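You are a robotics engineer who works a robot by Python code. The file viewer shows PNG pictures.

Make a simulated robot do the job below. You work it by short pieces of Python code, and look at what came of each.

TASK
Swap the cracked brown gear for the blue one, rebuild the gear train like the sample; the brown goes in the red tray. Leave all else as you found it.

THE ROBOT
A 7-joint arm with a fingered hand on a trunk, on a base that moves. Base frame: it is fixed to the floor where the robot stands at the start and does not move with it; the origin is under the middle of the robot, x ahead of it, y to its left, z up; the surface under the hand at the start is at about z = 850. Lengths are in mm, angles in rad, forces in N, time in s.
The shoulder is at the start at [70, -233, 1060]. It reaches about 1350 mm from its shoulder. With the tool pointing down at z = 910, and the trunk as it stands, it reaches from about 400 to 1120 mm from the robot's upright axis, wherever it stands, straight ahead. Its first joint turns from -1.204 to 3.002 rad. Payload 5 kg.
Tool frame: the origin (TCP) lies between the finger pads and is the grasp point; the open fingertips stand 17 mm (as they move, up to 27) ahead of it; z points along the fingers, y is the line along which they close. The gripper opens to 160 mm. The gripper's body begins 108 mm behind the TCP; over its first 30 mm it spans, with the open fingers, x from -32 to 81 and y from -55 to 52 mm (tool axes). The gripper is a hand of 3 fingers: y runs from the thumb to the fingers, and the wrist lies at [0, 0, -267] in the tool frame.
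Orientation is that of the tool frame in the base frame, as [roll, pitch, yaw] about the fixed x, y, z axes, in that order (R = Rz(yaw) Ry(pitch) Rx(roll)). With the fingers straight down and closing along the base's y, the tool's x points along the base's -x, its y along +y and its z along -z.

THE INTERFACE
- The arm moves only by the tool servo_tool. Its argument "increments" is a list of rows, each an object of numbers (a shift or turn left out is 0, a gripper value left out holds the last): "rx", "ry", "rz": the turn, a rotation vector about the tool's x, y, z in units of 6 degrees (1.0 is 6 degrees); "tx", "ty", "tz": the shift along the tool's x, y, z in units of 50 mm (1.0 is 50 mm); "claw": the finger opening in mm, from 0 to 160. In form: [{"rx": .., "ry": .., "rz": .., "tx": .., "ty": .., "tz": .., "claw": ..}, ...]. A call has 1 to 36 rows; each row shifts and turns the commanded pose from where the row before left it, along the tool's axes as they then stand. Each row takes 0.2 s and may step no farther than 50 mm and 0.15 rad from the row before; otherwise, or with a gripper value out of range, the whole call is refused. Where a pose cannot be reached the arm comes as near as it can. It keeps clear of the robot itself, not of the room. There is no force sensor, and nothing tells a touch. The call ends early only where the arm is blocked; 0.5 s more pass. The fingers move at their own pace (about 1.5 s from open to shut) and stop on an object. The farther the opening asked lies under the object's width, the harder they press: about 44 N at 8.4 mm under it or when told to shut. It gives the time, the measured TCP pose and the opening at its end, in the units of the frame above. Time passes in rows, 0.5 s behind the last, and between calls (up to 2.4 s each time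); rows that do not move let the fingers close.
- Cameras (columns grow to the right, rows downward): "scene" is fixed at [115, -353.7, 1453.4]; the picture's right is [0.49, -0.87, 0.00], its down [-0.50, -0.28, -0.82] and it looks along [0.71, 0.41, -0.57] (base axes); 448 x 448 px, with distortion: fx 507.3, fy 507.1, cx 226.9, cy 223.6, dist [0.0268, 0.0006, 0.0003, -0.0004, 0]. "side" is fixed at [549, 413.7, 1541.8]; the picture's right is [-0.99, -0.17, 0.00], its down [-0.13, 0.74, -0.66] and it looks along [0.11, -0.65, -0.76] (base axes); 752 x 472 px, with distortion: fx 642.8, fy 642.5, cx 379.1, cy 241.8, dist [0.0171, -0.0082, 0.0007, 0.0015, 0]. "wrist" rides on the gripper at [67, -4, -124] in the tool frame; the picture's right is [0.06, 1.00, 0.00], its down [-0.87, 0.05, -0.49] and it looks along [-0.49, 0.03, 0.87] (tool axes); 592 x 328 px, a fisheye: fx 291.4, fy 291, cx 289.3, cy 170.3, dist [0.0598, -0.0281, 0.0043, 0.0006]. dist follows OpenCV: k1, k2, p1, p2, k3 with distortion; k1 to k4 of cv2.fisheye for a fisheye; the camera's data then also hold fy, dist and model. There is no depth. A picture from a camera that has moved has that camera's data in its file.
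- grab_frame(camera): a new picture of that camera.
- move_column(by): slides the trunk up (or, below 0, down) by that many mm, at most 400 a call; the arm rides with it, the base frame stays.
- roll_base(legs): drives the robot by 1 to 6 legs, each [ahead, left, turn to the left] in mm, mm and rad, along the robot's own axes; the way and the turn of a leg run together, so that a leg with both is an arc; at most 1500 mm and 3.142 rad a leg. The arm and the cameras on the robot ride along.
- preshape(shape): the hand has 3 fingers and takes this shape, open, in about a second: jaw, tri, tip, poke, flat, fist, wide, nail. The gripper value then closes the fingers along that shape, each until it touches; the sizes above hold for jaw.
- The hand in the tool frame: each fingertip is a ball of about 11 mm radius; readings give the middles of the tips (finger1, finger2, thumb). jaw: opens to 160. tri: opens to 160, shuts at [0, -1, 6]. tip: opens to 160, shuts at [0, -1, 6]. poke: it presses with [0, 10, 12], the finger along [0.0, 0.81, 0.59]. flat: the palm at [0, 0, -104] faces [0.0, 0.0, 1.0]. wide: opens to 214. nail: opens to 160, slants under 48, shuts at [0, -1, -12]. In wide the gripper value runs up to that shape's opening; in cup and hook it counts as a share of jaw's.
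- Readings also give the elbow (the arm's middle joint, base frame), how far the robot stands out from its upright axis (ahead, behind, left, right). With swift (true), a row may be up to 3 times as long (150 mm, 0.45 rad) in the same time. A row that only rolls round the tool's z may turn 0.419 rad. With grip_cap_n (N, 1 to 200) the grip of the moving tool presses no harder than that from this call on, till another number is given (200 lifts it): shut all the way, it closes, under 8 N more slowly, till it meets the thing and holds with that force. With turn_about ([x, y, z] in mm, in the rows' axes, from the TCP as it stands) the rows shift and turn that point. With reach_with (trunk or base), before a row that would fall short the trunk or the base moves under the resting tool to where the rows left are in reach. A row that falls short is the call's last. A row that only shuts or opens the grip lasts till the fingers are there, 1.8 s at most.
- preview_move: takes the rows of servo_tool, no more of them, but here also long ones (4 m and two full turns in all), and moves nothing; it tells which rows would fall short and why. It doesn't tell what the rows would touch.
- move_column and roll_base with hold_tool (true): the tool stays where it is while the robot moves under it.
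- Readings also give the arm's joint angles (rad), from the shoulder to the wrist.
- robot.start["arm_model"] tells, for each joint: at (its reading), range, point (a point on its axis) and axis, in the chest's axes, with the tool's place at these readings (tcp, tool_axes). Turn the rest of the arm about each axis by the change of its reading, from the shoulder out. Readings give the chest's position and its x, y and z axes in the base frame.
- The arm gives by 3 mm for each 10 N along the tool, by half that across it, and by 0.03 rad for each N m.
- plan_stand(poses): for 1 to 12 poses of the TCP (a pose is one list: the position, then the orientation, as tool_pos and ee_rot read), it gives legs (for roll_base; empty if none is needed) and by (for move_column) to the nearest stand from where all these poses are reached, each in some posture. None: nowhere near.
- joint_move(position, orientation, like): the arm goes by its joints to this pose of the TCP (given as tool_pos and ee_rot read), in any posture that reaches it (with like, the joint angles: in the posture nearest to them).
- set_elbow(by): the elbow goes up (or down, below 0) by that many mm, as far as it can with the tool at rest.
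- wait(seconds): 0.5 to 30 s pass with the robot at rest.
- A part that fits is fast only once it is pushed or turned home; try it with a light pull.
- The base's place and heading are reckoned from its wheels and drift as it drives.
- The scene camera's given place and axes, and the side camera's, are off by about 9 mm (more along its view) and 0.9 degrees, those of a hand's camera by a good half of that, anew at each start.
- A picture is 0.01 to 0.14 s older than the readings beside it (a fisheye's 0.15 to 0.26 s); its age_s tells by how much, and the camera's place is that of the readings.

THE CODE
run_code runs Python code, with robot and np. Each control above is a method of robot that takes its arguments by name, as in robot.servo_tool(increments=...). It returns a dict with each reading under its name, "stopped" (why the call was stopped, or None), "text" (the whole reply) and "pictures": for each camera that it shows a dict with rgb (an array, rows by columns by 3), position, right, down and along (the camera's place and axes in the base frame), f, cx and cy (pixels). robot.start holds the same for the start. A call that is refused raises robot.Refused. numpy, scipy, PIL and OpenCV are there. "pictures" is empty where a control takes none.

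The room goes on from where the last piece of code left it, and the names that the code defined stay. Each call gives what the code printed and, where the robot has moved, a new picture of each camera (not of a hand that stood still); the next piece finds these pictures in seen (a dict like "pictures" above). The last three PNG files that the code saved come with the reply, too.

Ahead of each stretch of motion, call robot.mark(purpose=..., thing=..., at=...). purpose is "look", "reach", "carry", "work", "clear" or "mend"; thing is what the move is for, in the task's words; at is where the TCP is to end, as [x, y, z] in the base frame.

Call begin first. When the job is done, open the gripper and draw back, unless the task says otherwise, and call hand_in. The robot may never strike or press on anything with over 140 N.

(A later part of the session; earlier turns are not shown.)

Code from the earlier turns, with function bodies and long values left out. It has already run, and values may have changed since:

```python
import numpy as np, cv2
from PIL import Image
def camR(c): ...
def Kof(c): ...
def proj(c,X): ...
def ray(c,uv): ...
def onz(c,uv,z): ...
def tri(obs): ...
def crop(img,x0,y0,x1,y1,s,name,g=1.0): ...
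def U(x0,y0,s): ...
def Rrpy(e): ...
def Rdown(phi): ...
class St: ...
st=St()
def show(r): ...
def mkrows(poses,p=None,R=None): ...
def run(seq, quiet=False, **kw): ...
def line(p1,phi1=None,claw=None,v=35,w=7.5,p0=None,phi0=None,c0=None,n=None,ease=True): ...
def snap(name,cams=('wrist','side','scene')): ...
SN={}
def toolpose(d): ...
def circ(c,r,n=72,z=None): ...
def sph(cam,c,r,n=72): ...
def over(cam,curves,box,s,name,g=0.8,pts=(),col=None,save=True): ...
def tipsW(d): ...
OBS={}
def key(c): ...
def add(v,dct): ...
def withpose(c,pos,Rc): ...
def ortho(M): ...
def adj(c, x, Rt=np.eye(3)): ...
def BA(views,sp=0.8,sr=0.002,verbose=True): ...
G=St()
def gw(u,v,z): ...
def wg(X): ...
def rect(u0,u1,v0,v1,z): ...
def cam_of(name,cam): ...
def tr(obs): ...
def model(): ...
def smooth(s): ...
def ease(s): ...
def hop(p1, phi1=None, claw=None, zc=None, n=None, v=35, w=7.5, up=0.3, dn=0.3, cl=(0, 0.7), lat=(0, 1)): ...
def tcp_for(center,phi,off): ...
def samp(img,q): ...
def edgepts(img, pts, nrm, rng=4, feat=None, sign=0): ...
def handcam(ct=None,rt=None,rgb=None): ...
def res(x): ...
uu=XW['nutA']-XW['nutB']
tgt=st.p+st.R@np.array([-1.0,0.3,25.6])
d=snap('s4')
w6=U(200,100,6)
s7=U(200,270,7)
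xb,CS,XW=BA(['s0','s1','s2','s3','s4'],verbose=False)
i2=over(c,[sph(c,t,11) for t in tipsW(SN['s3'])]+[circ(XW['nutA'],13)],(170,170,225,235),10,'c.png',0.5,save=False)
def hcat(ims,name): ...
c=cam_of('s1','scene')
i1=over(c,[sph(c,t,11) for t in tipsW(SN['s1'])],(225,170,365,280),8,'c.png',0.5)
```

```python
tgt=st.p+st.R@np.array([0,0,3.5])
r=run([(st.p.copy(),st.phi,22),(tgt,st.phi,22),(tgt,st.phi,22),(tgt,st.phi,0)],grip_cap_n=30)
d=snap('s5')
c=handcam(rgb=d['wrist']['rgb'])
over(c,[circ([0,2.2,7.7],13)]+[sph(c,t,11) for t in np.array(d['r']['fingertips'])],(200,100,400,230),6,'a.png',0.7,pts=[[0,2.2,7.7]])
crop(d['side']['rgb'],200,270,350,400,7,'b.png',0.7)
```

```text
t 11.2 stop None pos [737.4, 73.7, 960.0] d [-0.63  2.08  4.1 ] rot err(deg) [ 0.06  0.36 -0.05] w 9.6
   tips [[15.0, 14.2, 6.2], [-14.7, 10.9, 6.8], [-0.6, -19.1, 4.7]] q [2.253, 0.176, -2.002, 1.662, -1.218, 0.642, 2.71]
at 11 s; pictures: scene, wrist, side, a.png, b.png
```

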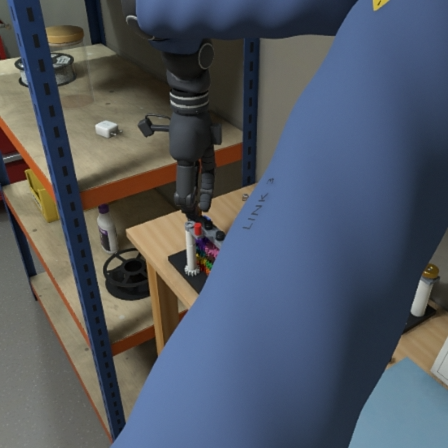

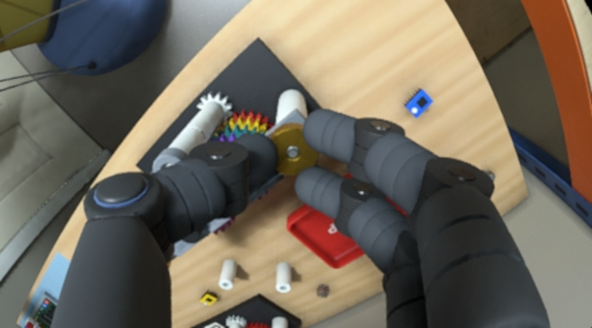

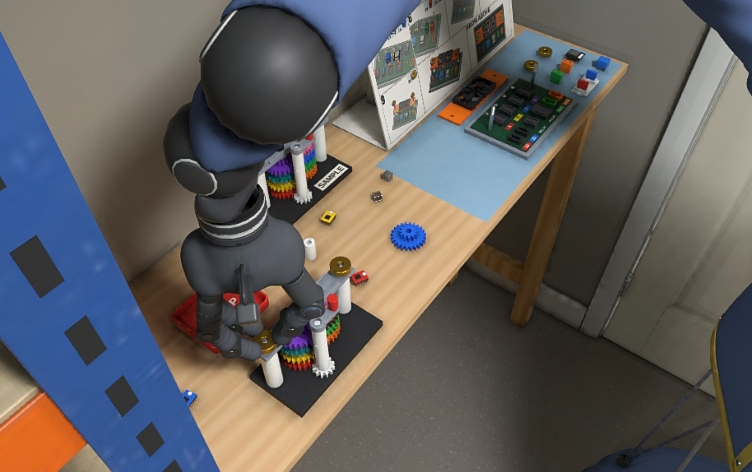

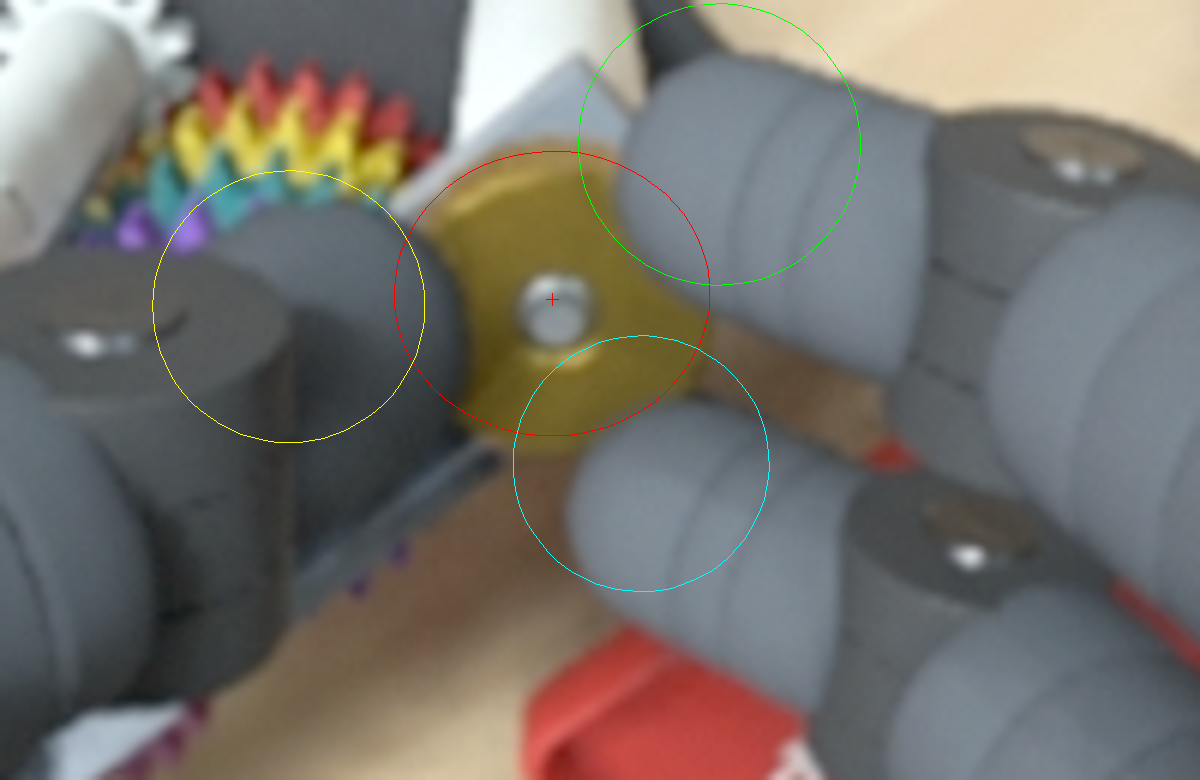

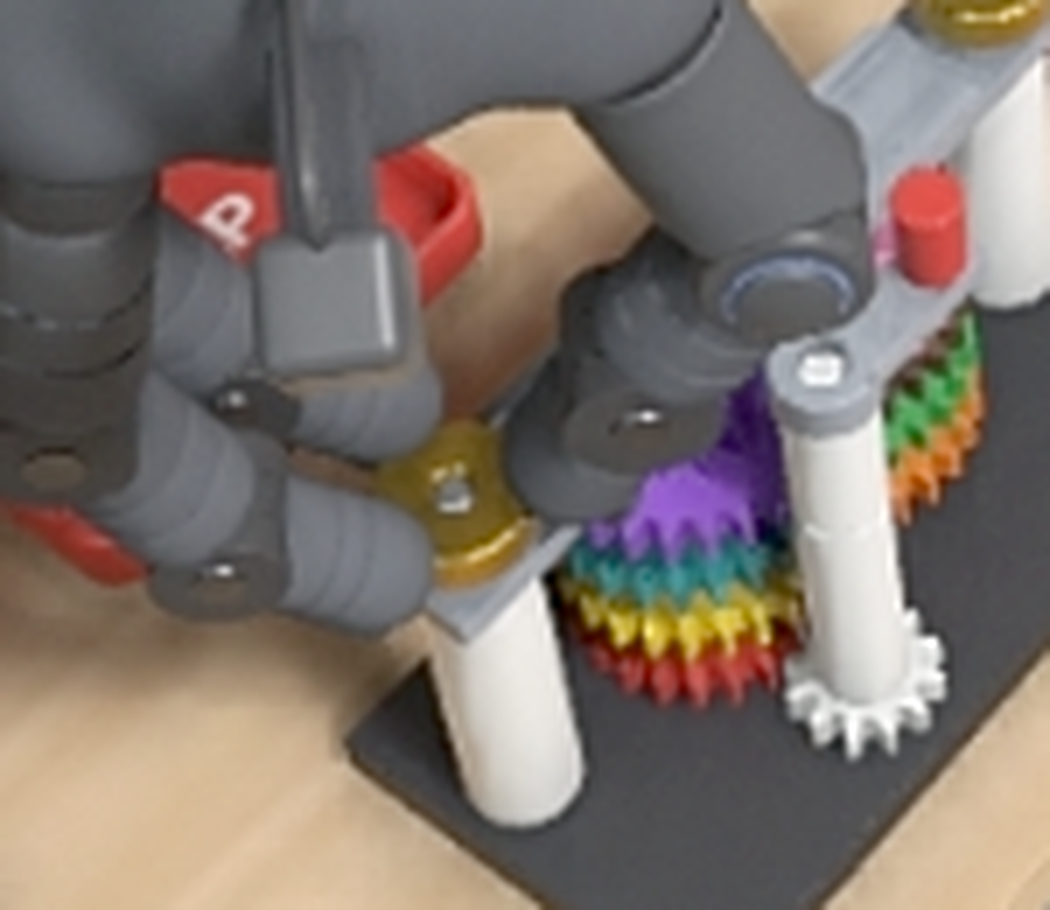

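```python
d=snap('s5b'); print(d['r']['text'])
ims=[]
for n in ['s3','s4','s5b']:
    c=cam_of('s4','scene'); c['rgb']=SN[n]['scene']['rgb']
    ims.append(over(c,[circ(XW['nutA'],13)],(172,175,222,230),8,'c.png',0.5,save=False))
hcat(ims,'a.png')
ims=[]
for n in ['s4','s5','s5b']:
    c=handcam(rgb=SN[n]['wrist']['rgb'])
    ims.append(over(c,[],(235,100,345,215),4,'c.png',0.6,save=False))
hcat(ims,'b.png')
for n in ['s3','s4','s5','s5b']:
    d=SN[n]; p,R=toolpose(d); c=d['wrist']; print(n,c['position'],R.T@(c['position']-p),c['age_s'],d['r']['clock'])
```

```text
clock: 11.2
tool_pos: [737.4, 73.7, 960.0]
ee_rot: [-3.136, -0.003, 1.884]
width: 9.6
shape: jaw
fingertips: [[15.0, 14.2, 6.2], [-14.7, 10.9, 6.8], [-0.6, -19.1, 4.7]]
joint angles: [2.253, 0.176, -2.002, 1.662, -1.218, 0.642, 2.71]
elbow: [513.0, -299.7, 1399.1]
joints allow a turn about the tool's z of: [0.349, -5.934]
trunk travel left (down, up): [-450.0, 490.0]
robot x, y, heading: [0.4, -1.5, 0.0]
stands out: [806.0, 280.0, 280.0, 385.0]
chest position: [2.9, -1.0, 1059.5]
chest axes: [[1.0, 0.0, -0.004], [0.0, 1.0, 0.002], [0.004, -0.002, 1.0]]
s3 [ 714.4  137.3 1110.6] [  67.74   -2.69 -122.99] 0.208 6.6
s4 [ 712.9  135.9 1085.3] [  67.58   -3.48 -123.49] 0.231 9.0
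s5 [ 712.5  136.8 1084. ] [  68.07   -4.94 -123.77] 0.221 11.2
s5b [ 712.5  136.8 1084. ] [  68.07   -4.94 -123.77] 0.221 11.2
at 11 s; pictures: a.png, b.png
```

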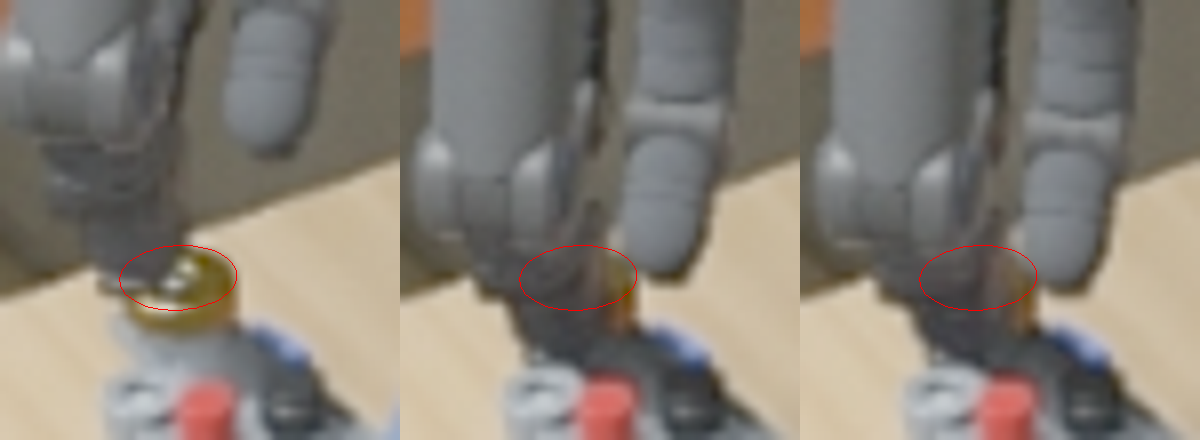

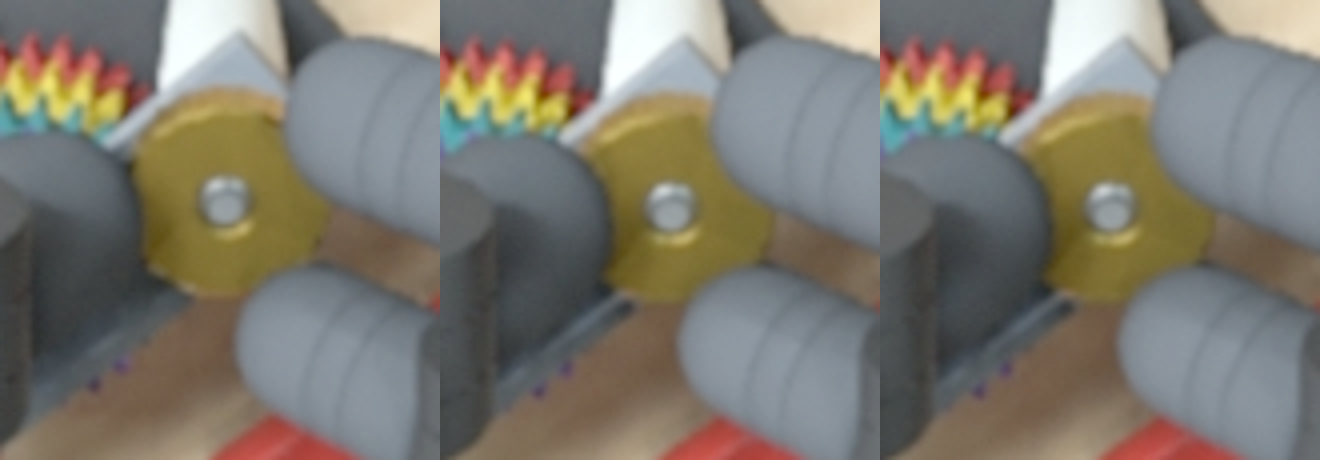

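```python
r=robot.wait(seconds=0.5); show(r)
d=snap('s5c')
ims=[]
for n in ['s5','s5c']:
    c=handcam(rgb=SN[n]['wrist']['rgb'])
    ims.append(over(c,[],(235,100,345,215),5,'c.png',0.6,save=False))
hcat(ims,'b.png')
```

```text
t 11.7 stop None pos [737.1, 74.1, 960.2] d [-0.93  2.48  4.3 ] rot err(deg) [ 0.1   0.25 -0.05] w 9.4
   tips [[15.3, 11.9, 5.7], [-14.8, 7.9, 4.4], [-0.3, -16.5, 3.2]] q [2.253, 0.178, -2.002, 1.663, -1.218, 0.641, 2.712]
at 12 s; pictures: scene, wrist, side, b.png
```

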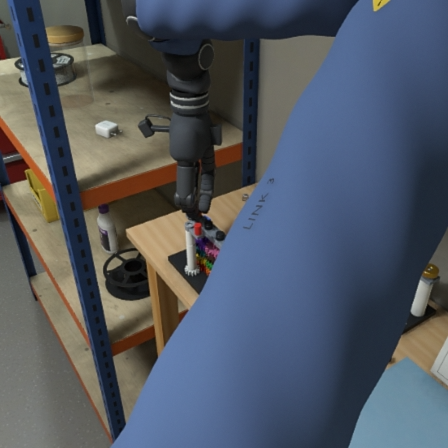

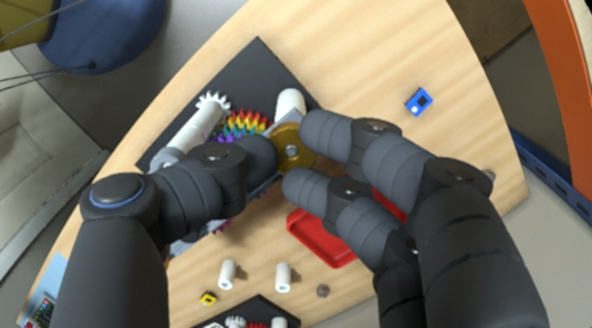

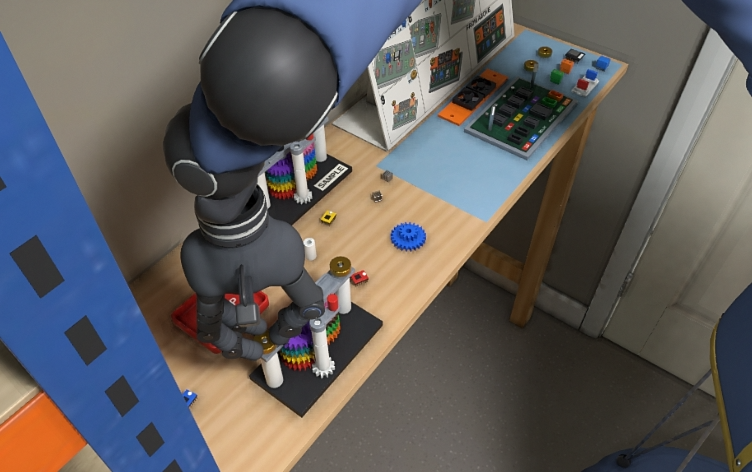

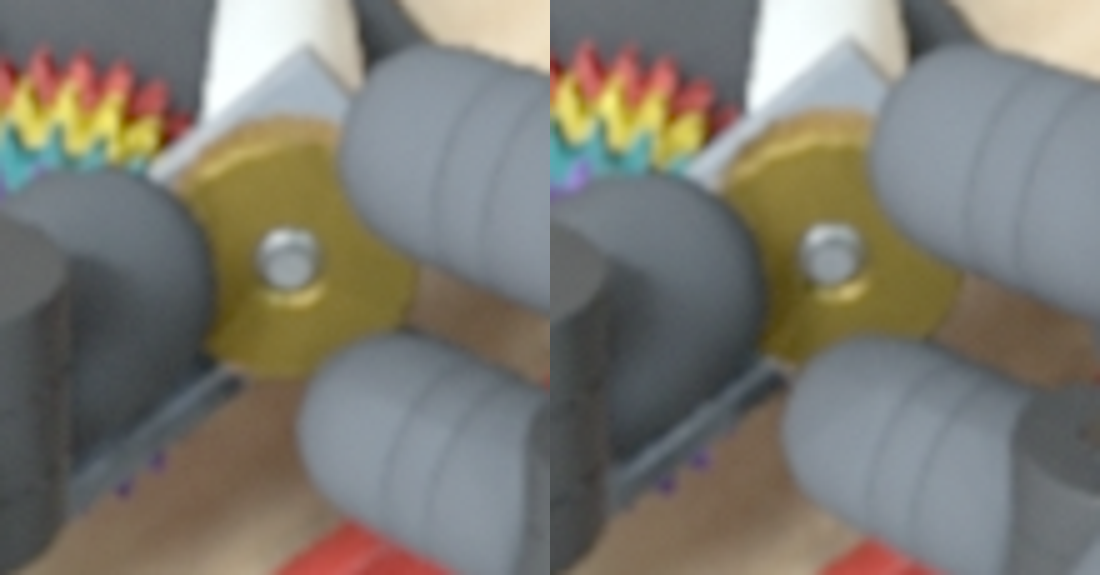

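```python
robot.mark(purpose='mend',thing='far brass nut of the gearbox',at=[738,74,954])
tgt=st.p+st.R@np.array([0.3,0,3.7])
r=run([(st.p.copy(),st.phi,30),(tgt,st.phi,30)],grip_cap_n=20)
d=snap('s6')
c=handcam(rgb=d['wrist']['rgb'])
over(c,[sph(c,t,11) for t in np.array(d['r']['fingertips'])],(200,100,400,230),5,'a.png',0.7)
c=cam_of('s4','scene'); c['rgb']=d['scene']['rgb']
over(c,[circ(XW['nutA'],13)],(172,175,222,230),12,'c.png',0.5)
```

```text
t 13.2 stop None pos [736.5, 74.5, 954.7] d [-1.44  2.59  2.5 ] rot err(deg) [ 0.1   0.25 -0.05] w 29.8
   tips [[14.6, 25.6, 6.7], [-15.0, 25.2, 6.3], [-0.4, -26.8, 4.8]] q [2.248, 0.18, -2.0, 1.67, -1.215, 0.632, 2.717]
at 13 s; pictures: scene, wrist, side, a.png, c.png
```

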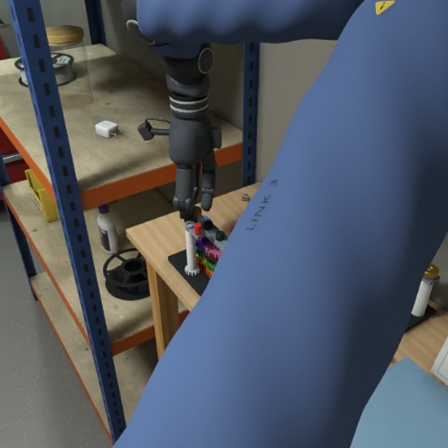

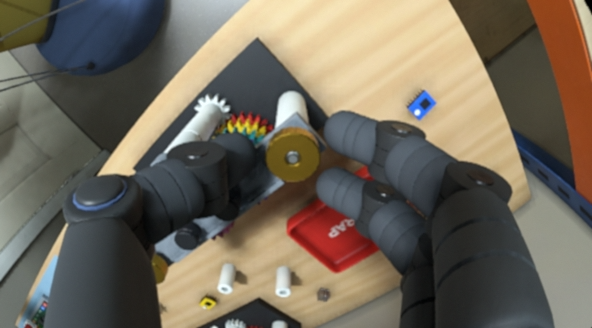

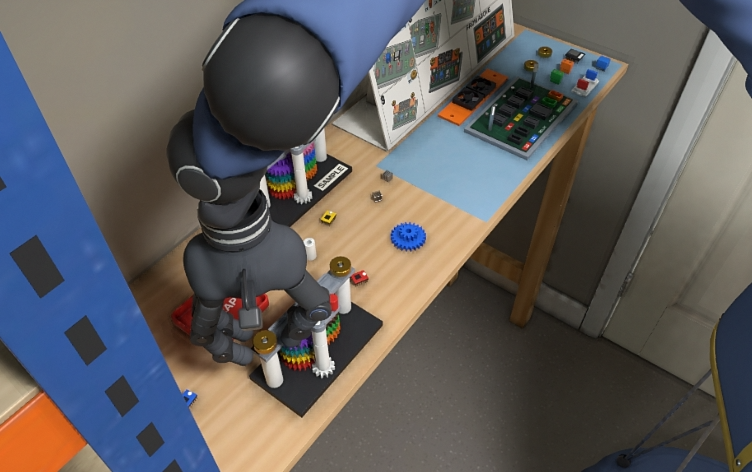

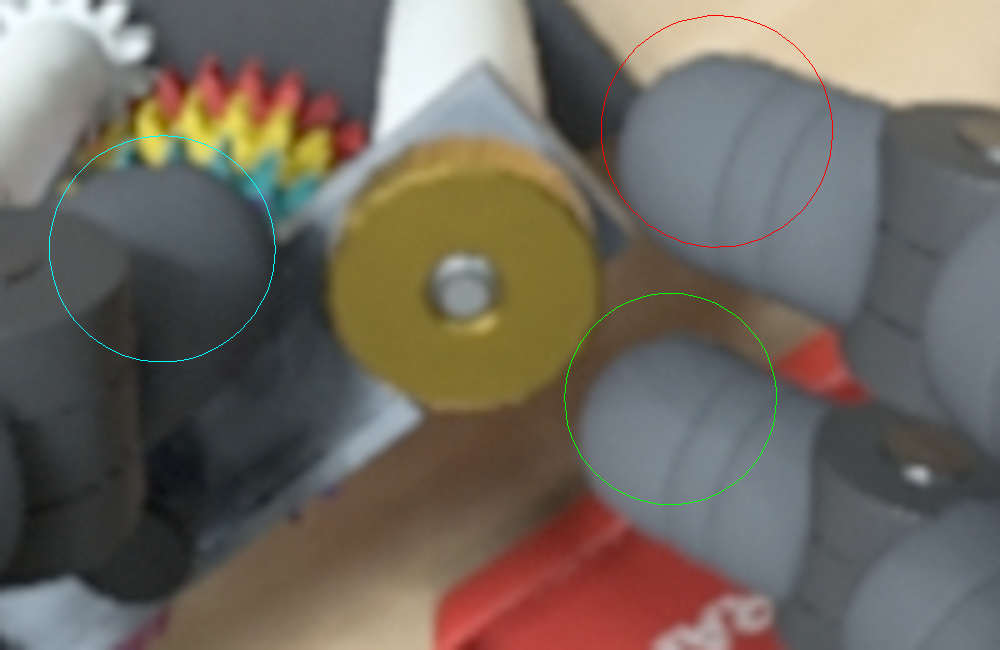

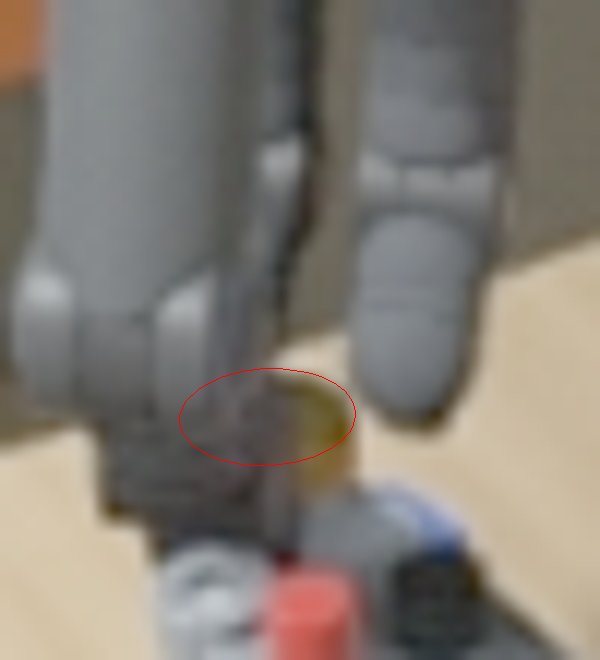

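```python
tgt=st.p+st.R@np.array([1.0,0,0])
r=run([(tgt,st.phi,30),(tgt,st.phi,0)]+[(tgt,st.phi,None)]*3,grip_cap_n=20)
d=snap('s7')
c=handcam(rgb=d['wrist']['rgb'])
over(c,[sph(c,t,11) for t in np.array(d['r']['fingertips'])],(200,100,400,230),5,'a.png',0.7)
c=cam_of('s4','scene'); c['rgb']=d['scene']['rgb']
over(c,[circ(XW['nutA'],13)],(172,175,222,230),12,'c.png',0.5)
```

```text
t 15.1 stop None pos [734.7, 76.7, 960.4] d [-2.93  3.84  8.2 ] rot err(deg) [ 0.01  0.52 -0.17] w 6.8
   tips [[15.4, 2.6, 3.9], [-14.9, 13.8, 5.3], [-0.2, -9.4, 0.0]] q [2.25, 0.175, -1.998, 1.66, -1.22, 0.646, 2.712]
at 15 s; pictures: scene, wrist, side, a.png, c.png
```

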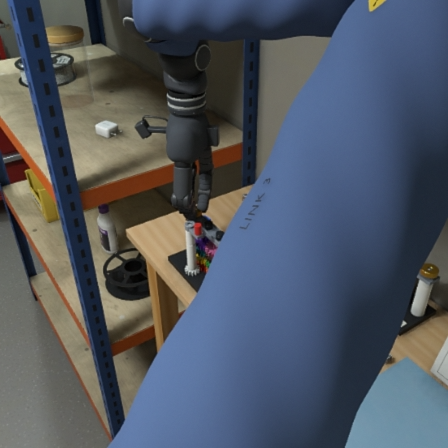

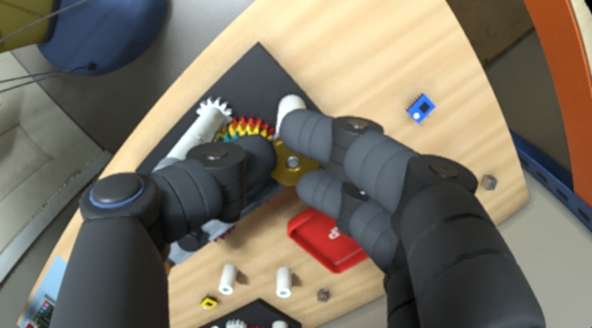

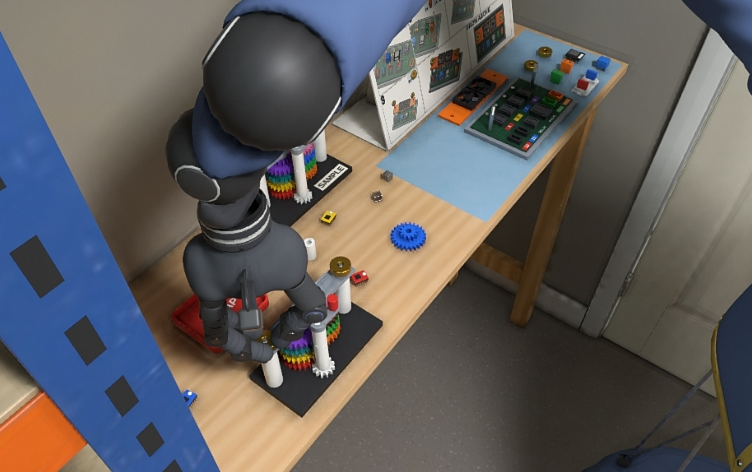

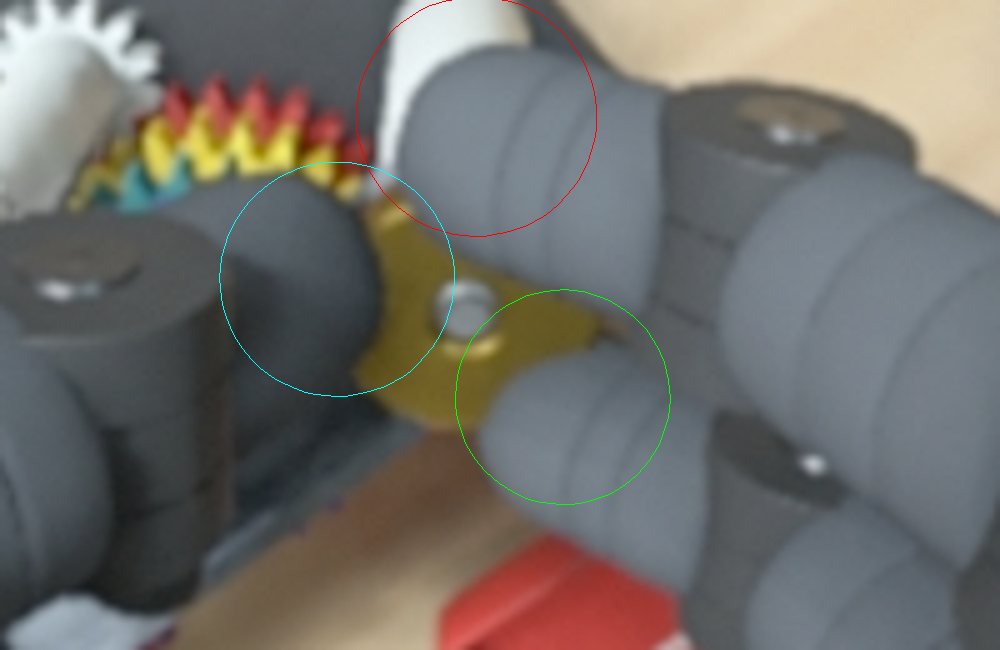

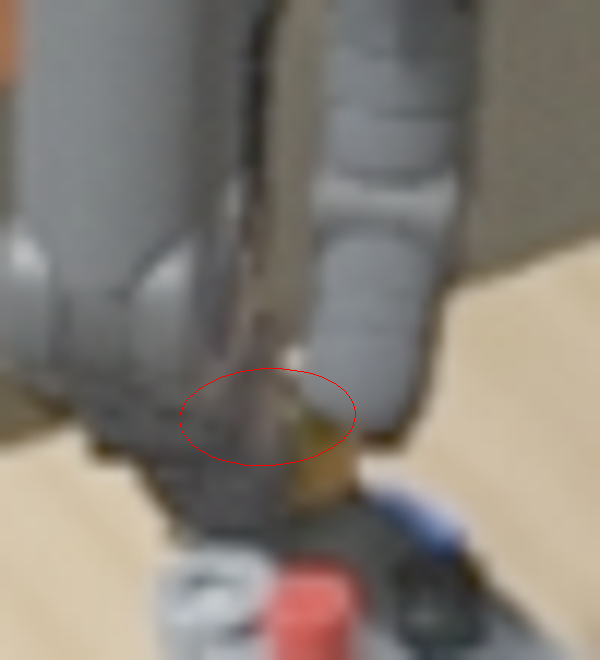

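```python
tgt=st.p+st.R@np.array([-0.5,0,1.5])
r=run([(st.p.copy(),st.phi,28),(tgt,st.phi,28),(tgt,st.phi,28),(tgt,st.phi,28)])
d=snap('s8')
c=handcam(rgb=d['wrist']['rgb'])
over(c,[sph(c,t,11) for t in np.array(d['r']['fingertips'])],(200,100,400,230),5,'a.png',0.7)
r=run([(tgt,st.phi,24),(tgt,st.phi,20),(tgt,st.phi,16.5)]+[(tgt,st.phi,None)]*4)
d=snap('s9')
c=handcam(rgb=d['wrist']['rgb'])
over(c,[sph(c,t,11) for t in np.array(d['r']['fingertips'])],(200,100,400,230),5,'b.png',0.7)
ims=[]
for n in ['s8','s9']:
    c=cam_of('s4','scene'); c['rgb']=SN[n]['scene']['rgb']
    ims.append(over(c,[circ(XW['nutA'],13)],(172,175,222,230),12,'c.png',0.5,save=False))
hcat(ims,'c.png')
```

```text
t 17.0 stop None pos [736.8, 74.7, 952.6] d [-0.98  2.32  1.9 ] rot err(deg) [-0.03  0.09 -0.11] w 29.7
   tips [[15.7, 24.9, 7.0], [-14.6, 24.7, 5.9], [0.5, -27.2, 4.9]] q [2.244, 0.18, -1.998, 1.67, -1.215, 0.628, 2.719]
t 29.0 stop None pos [736.5, 74.8, 952.8] d [-1.28  2.42  2.1 ] rot err(deg) [ 0.06  0.36 -0.11] w 27.6
   tips [[14.4, 21.3, 6.1], [-14.9, 21.1, 4.9], [-0.3, -24.9, 4.3]] q [2.244, 0.18, -1.998, 1.67, -1.215, 0.63, 2.719]
at 29 s; pictures: scene, wrist, side, a.png, b.png, c.png
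```

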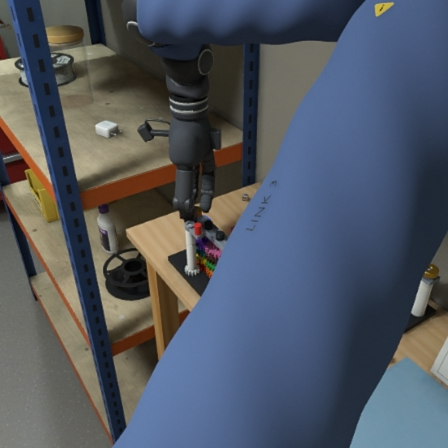

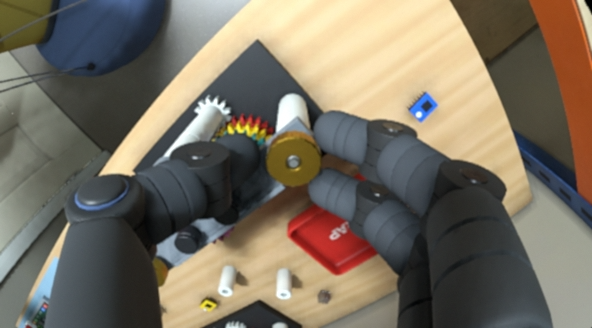

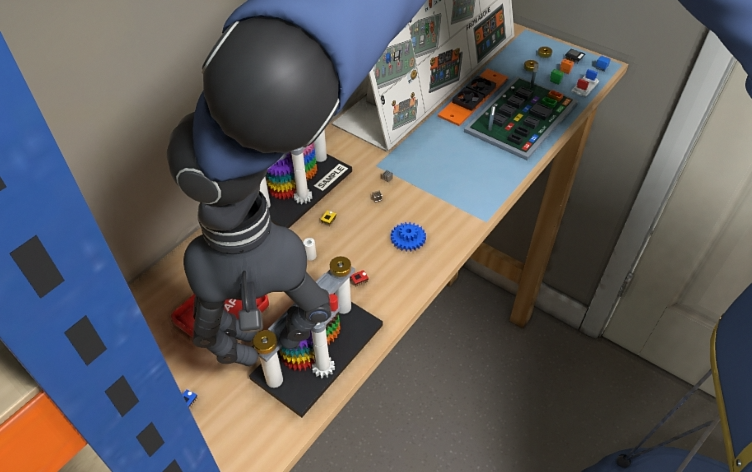

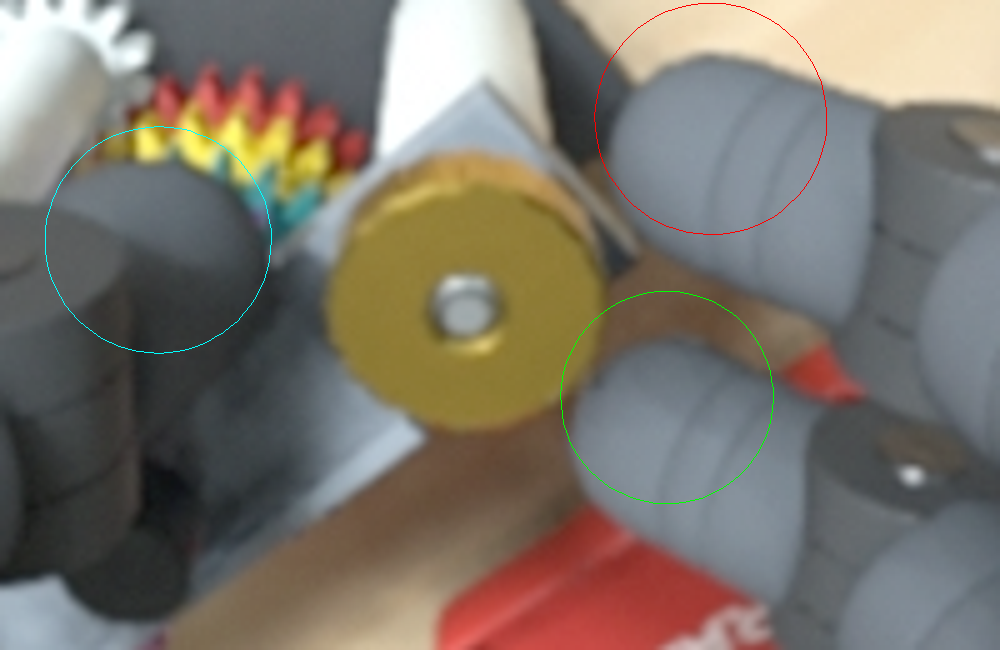

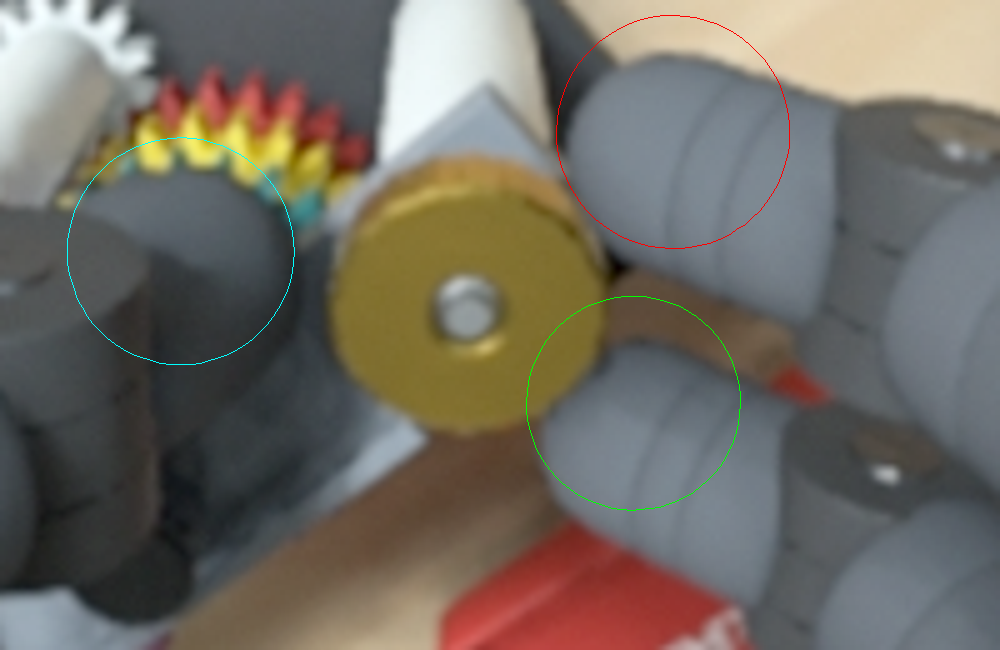

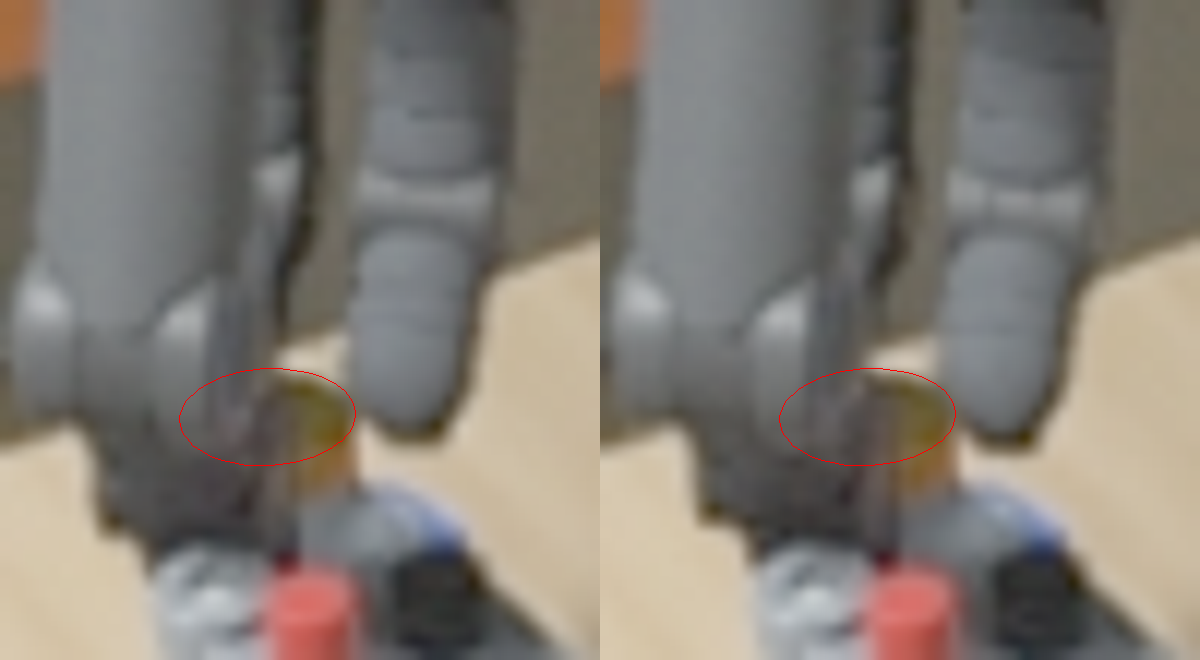

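```python
tgt=st.p+st.R@np.array([-0.3,0,-3.7])
r=run([(st.p.copy(),st.phi,28),(tgt,st.phi,28),(tgt,st.phi,16)])
d=snap('s10')
c=handcam(rgb=d['wrist']['rgb'])
over(c,[sph(c,t,11) for t in np.array(d['r']['fingertips'])],(200,100,400,230),5,'a.png',0.7)
crop(d['side']['rgb'],200,270,350,400,7,'b.png',0.7)
```

```text
t 32.9 stop None pos [736.4, 74.2, 955.5] d [-1.48  2.1   1.1 ] rot err(deg) [-0.01  0.21 -0.11] w 19.7
   tips [[15.5, 16.4, 4.9], [-14.7, 18.7, 4.5], [-0.3, -19.3, 4.0]] q [2.246, 0.178, -1.997, 1.669, -1.218, 0.632, 2.717]
at 33 s; pictures: scene, wrist, side, a.png, b.png
```

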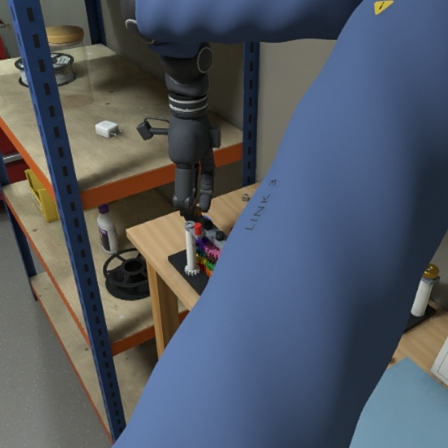

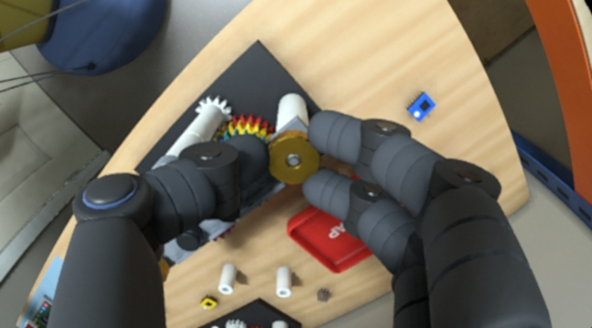

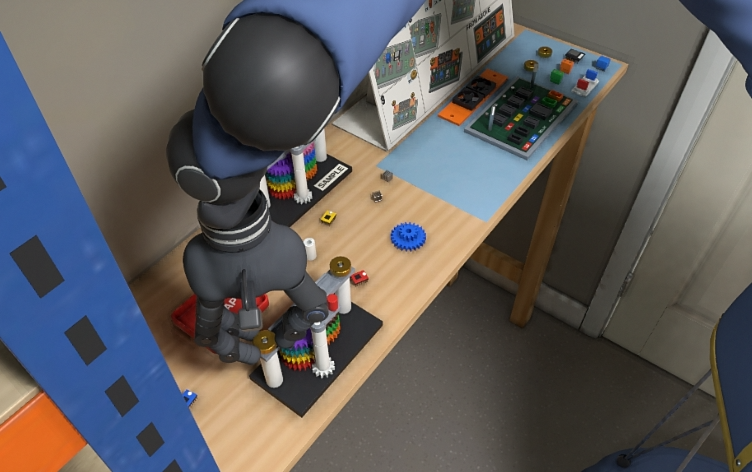

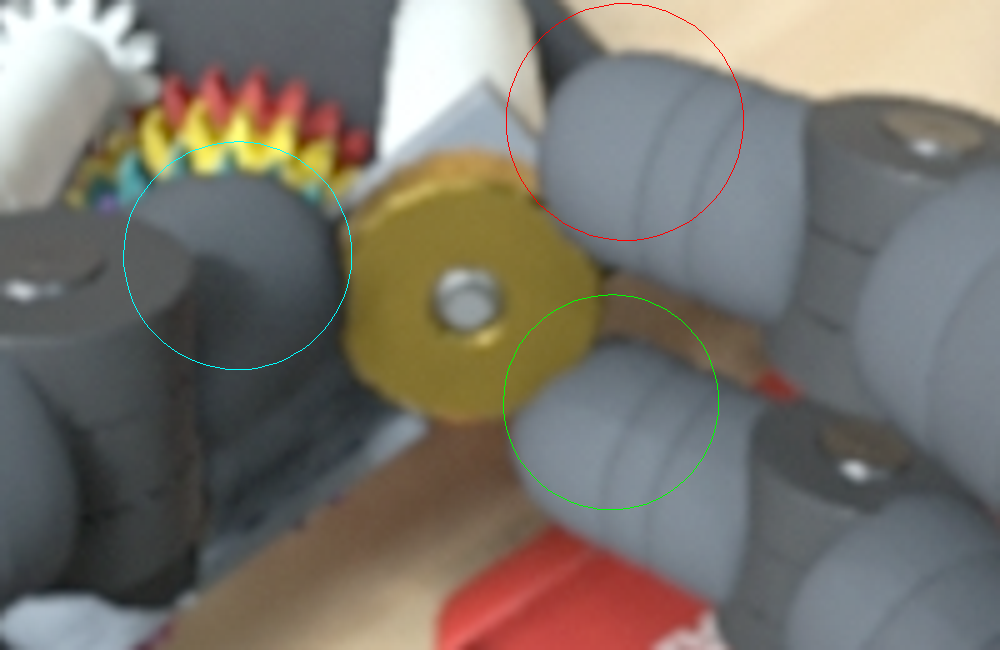

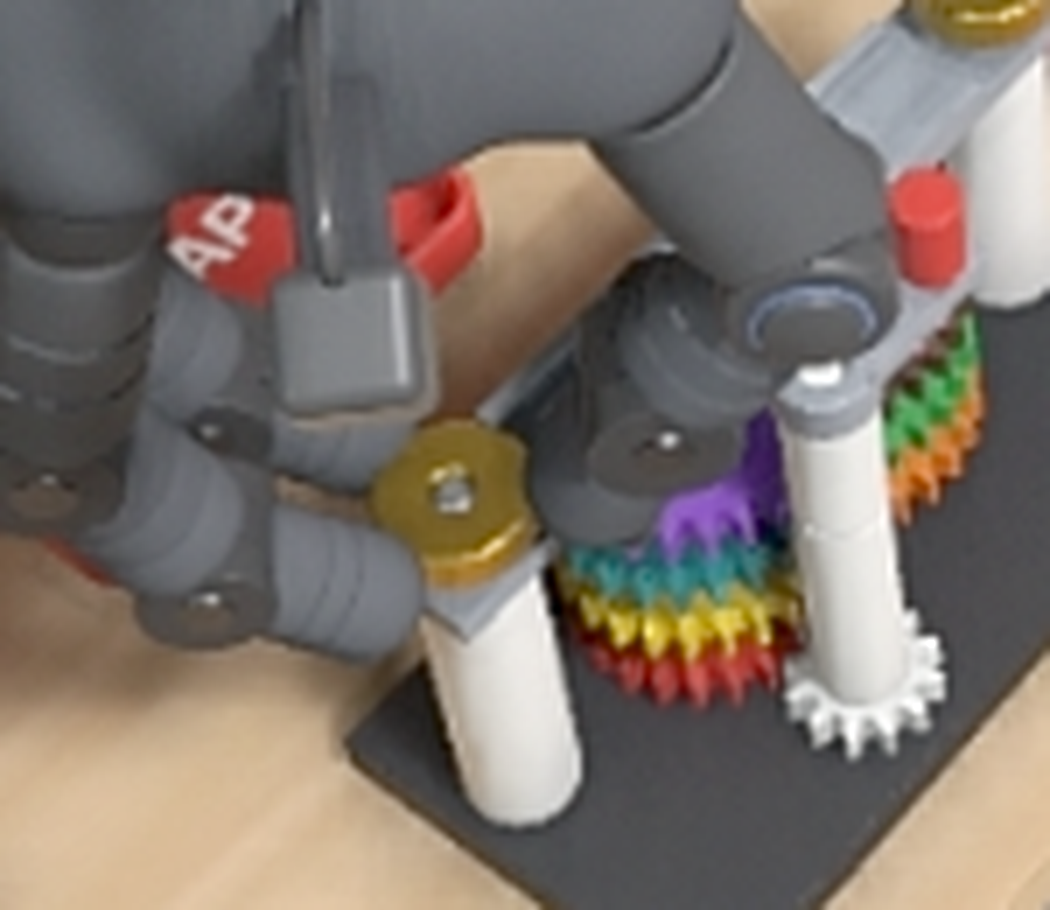

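```python
def helix(center,off,phi1,dz,step=16,claw=None,p0=None,phi0=None):
    phi0=st.phi if phi0 is None else phi0; z0=(st.p if p0 is None else p0)[2]
    n=max(2,int(np.ceil(abs(phi1-phi0)/step*1.25))); seq=[]
    for s in np.arange(1,n+1)/n:
        k=ease(s); f=phi0+(phi1-phi0)*k
        seq.append((tcp_for([center[0],center[1],z0+dz*k],f,off),f,claw))
    return seq
OFFN=(-0.8,2.5)
cA=st.p+st.R@np.array([OFFN[0],OFFN[1],0]); print(cA); zA0=st.p[2]
robot.mark(purpose='work',thing='far brass nut of the gearbox',at=[float(v) for v in cA])
r=run(helix(cA,OFFN,228,0.8),swift=True)
d=snap('s11')
c=handcam(rgb=d['wrist']['rgb'])
over(c,[sph(c,t,11) for t in np.array(d['r']['fingertips'])],(200,100,400,230),5,'a.png',0.7)
crop(d['side']['rgb'],200,270,350,400,7,'b.png',0.7)
```

```text
[740.5   72.11 954.4 ]
t 35.1 stop stopped in row 7: the arm was blocked; the commanded pose is now the measured one pos [718.2, 83.6, 957.2] d [-23.62  13.76   2.  ] rot err(deg) [ -0.78   2.72 -62.46] w 16.4
   tips [[14.9, 18.0, 6.6], [-15.1, 18.0, 6.2], [0.3, -18.9, 4.3]] q [2.328, 0.147, -2.1, 1.703, -1.059, 0.73, 1.791]
clock: 35.1
tool_pos: [718.2, 83.6, 957.2]
ee_rot: [3.141, -0.047, 2.889]
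width: 16.4
shape: jaw
fingertips: [[14.9, 18.0, 6.6], [-15.1, 18.0, 6.2], [0.3, -18.9, 4.3]]
joint angles: [2.328, 0.147, -2.1, 1.703, -1.059, 0.73, 1.791]
elbow: [492.6, -284.9, 1431.8]
joints allow a turn about the tool's z of: [1.222, -5.061]
trunk travel left (down, up): [-450.0, 490.0]
robot x, y, heading: [0.5, -1.5, 0.0]
stands out: [783.0, 280.0, 280.0, 367.0]
chest position: [4.0, -1.7, 1058.8]
chest axes: [[1.0, -0.0002, -0.004], [0.0002, 1.0, 0.0014], [0.004, -0.0014, 1.0]]
stopped in row 7: the arm was blocked; the commanded pose is now the measured one
at 35 s; pictures: scene, wrist, side, a.png, b.png
```

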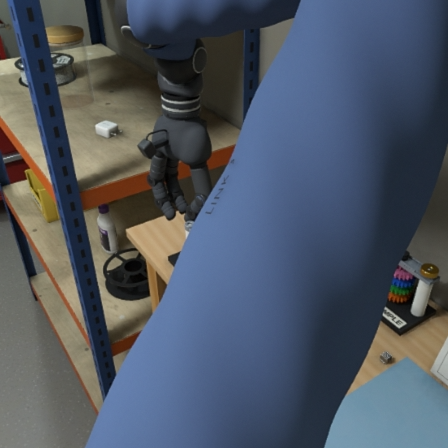

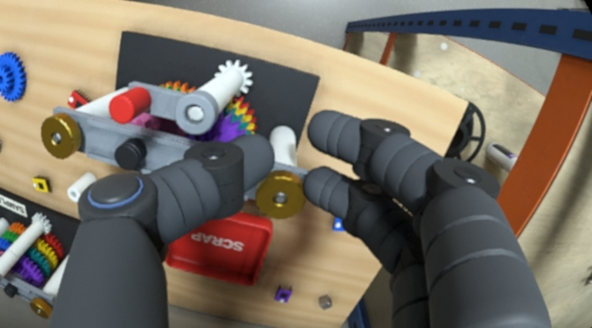

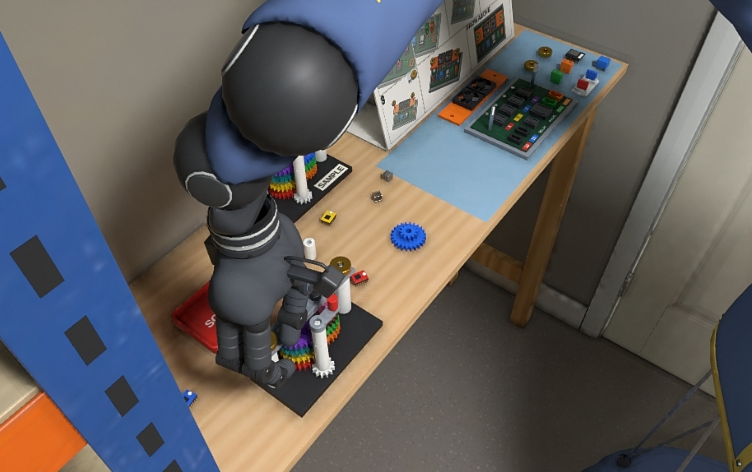

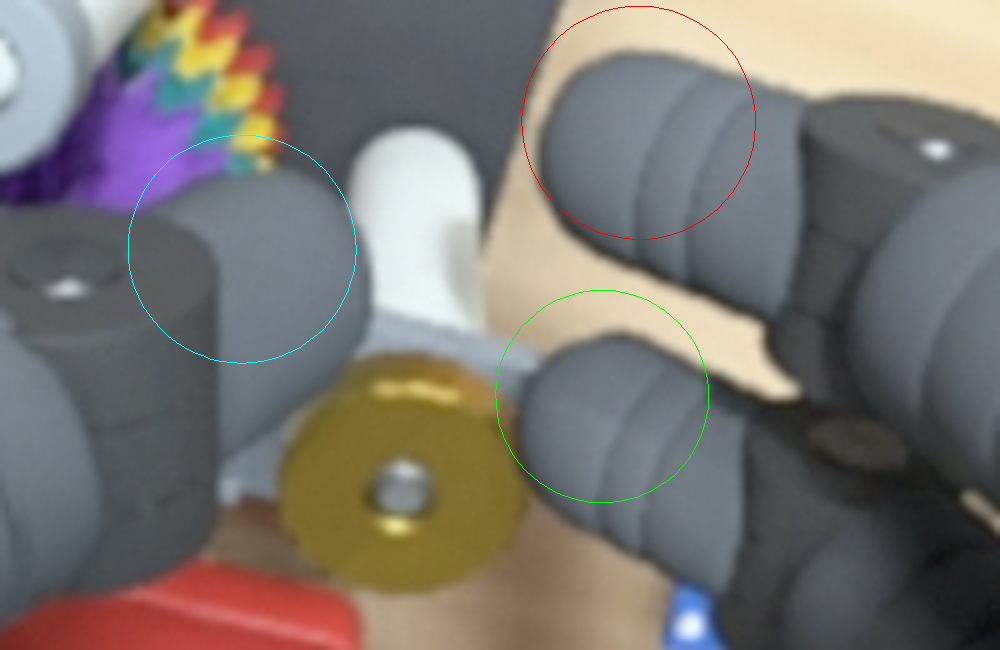

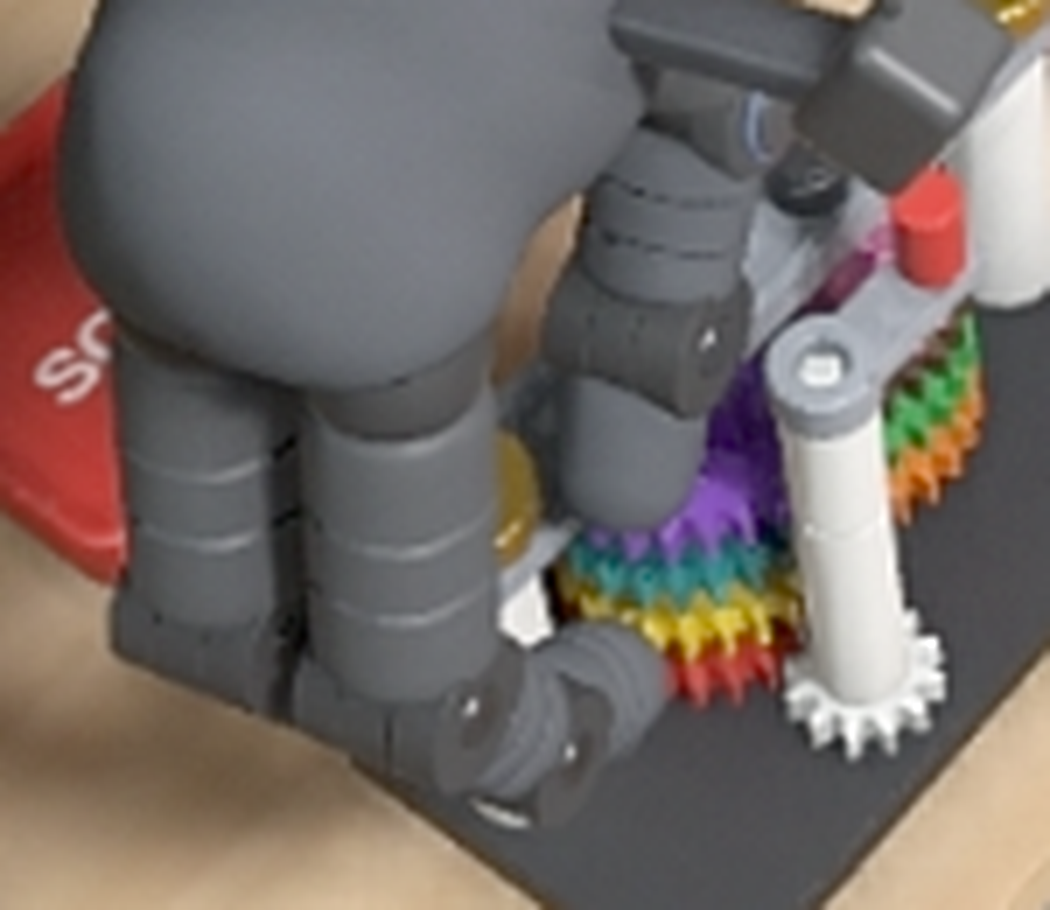

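```python
a=SN['s0']['side']['rgb'].astype(float); b=SN['s11']['side']['rgb'].astype(float)
dd=np.clip(128+2*(b-a),0,255).astype(np.uint8)
crop(dd,230,240,400,430,5,'a.png')
crop(SN['s11']['wrist']['rgb'],30,20,350,240,4,'b.png',0.7)
crop(SN['s8']['wrist']['rgb'],130,20,350,300,4,'c.png',0.7)
```

```text
at 35 s; pictures: a.png, b.png, c.png
```

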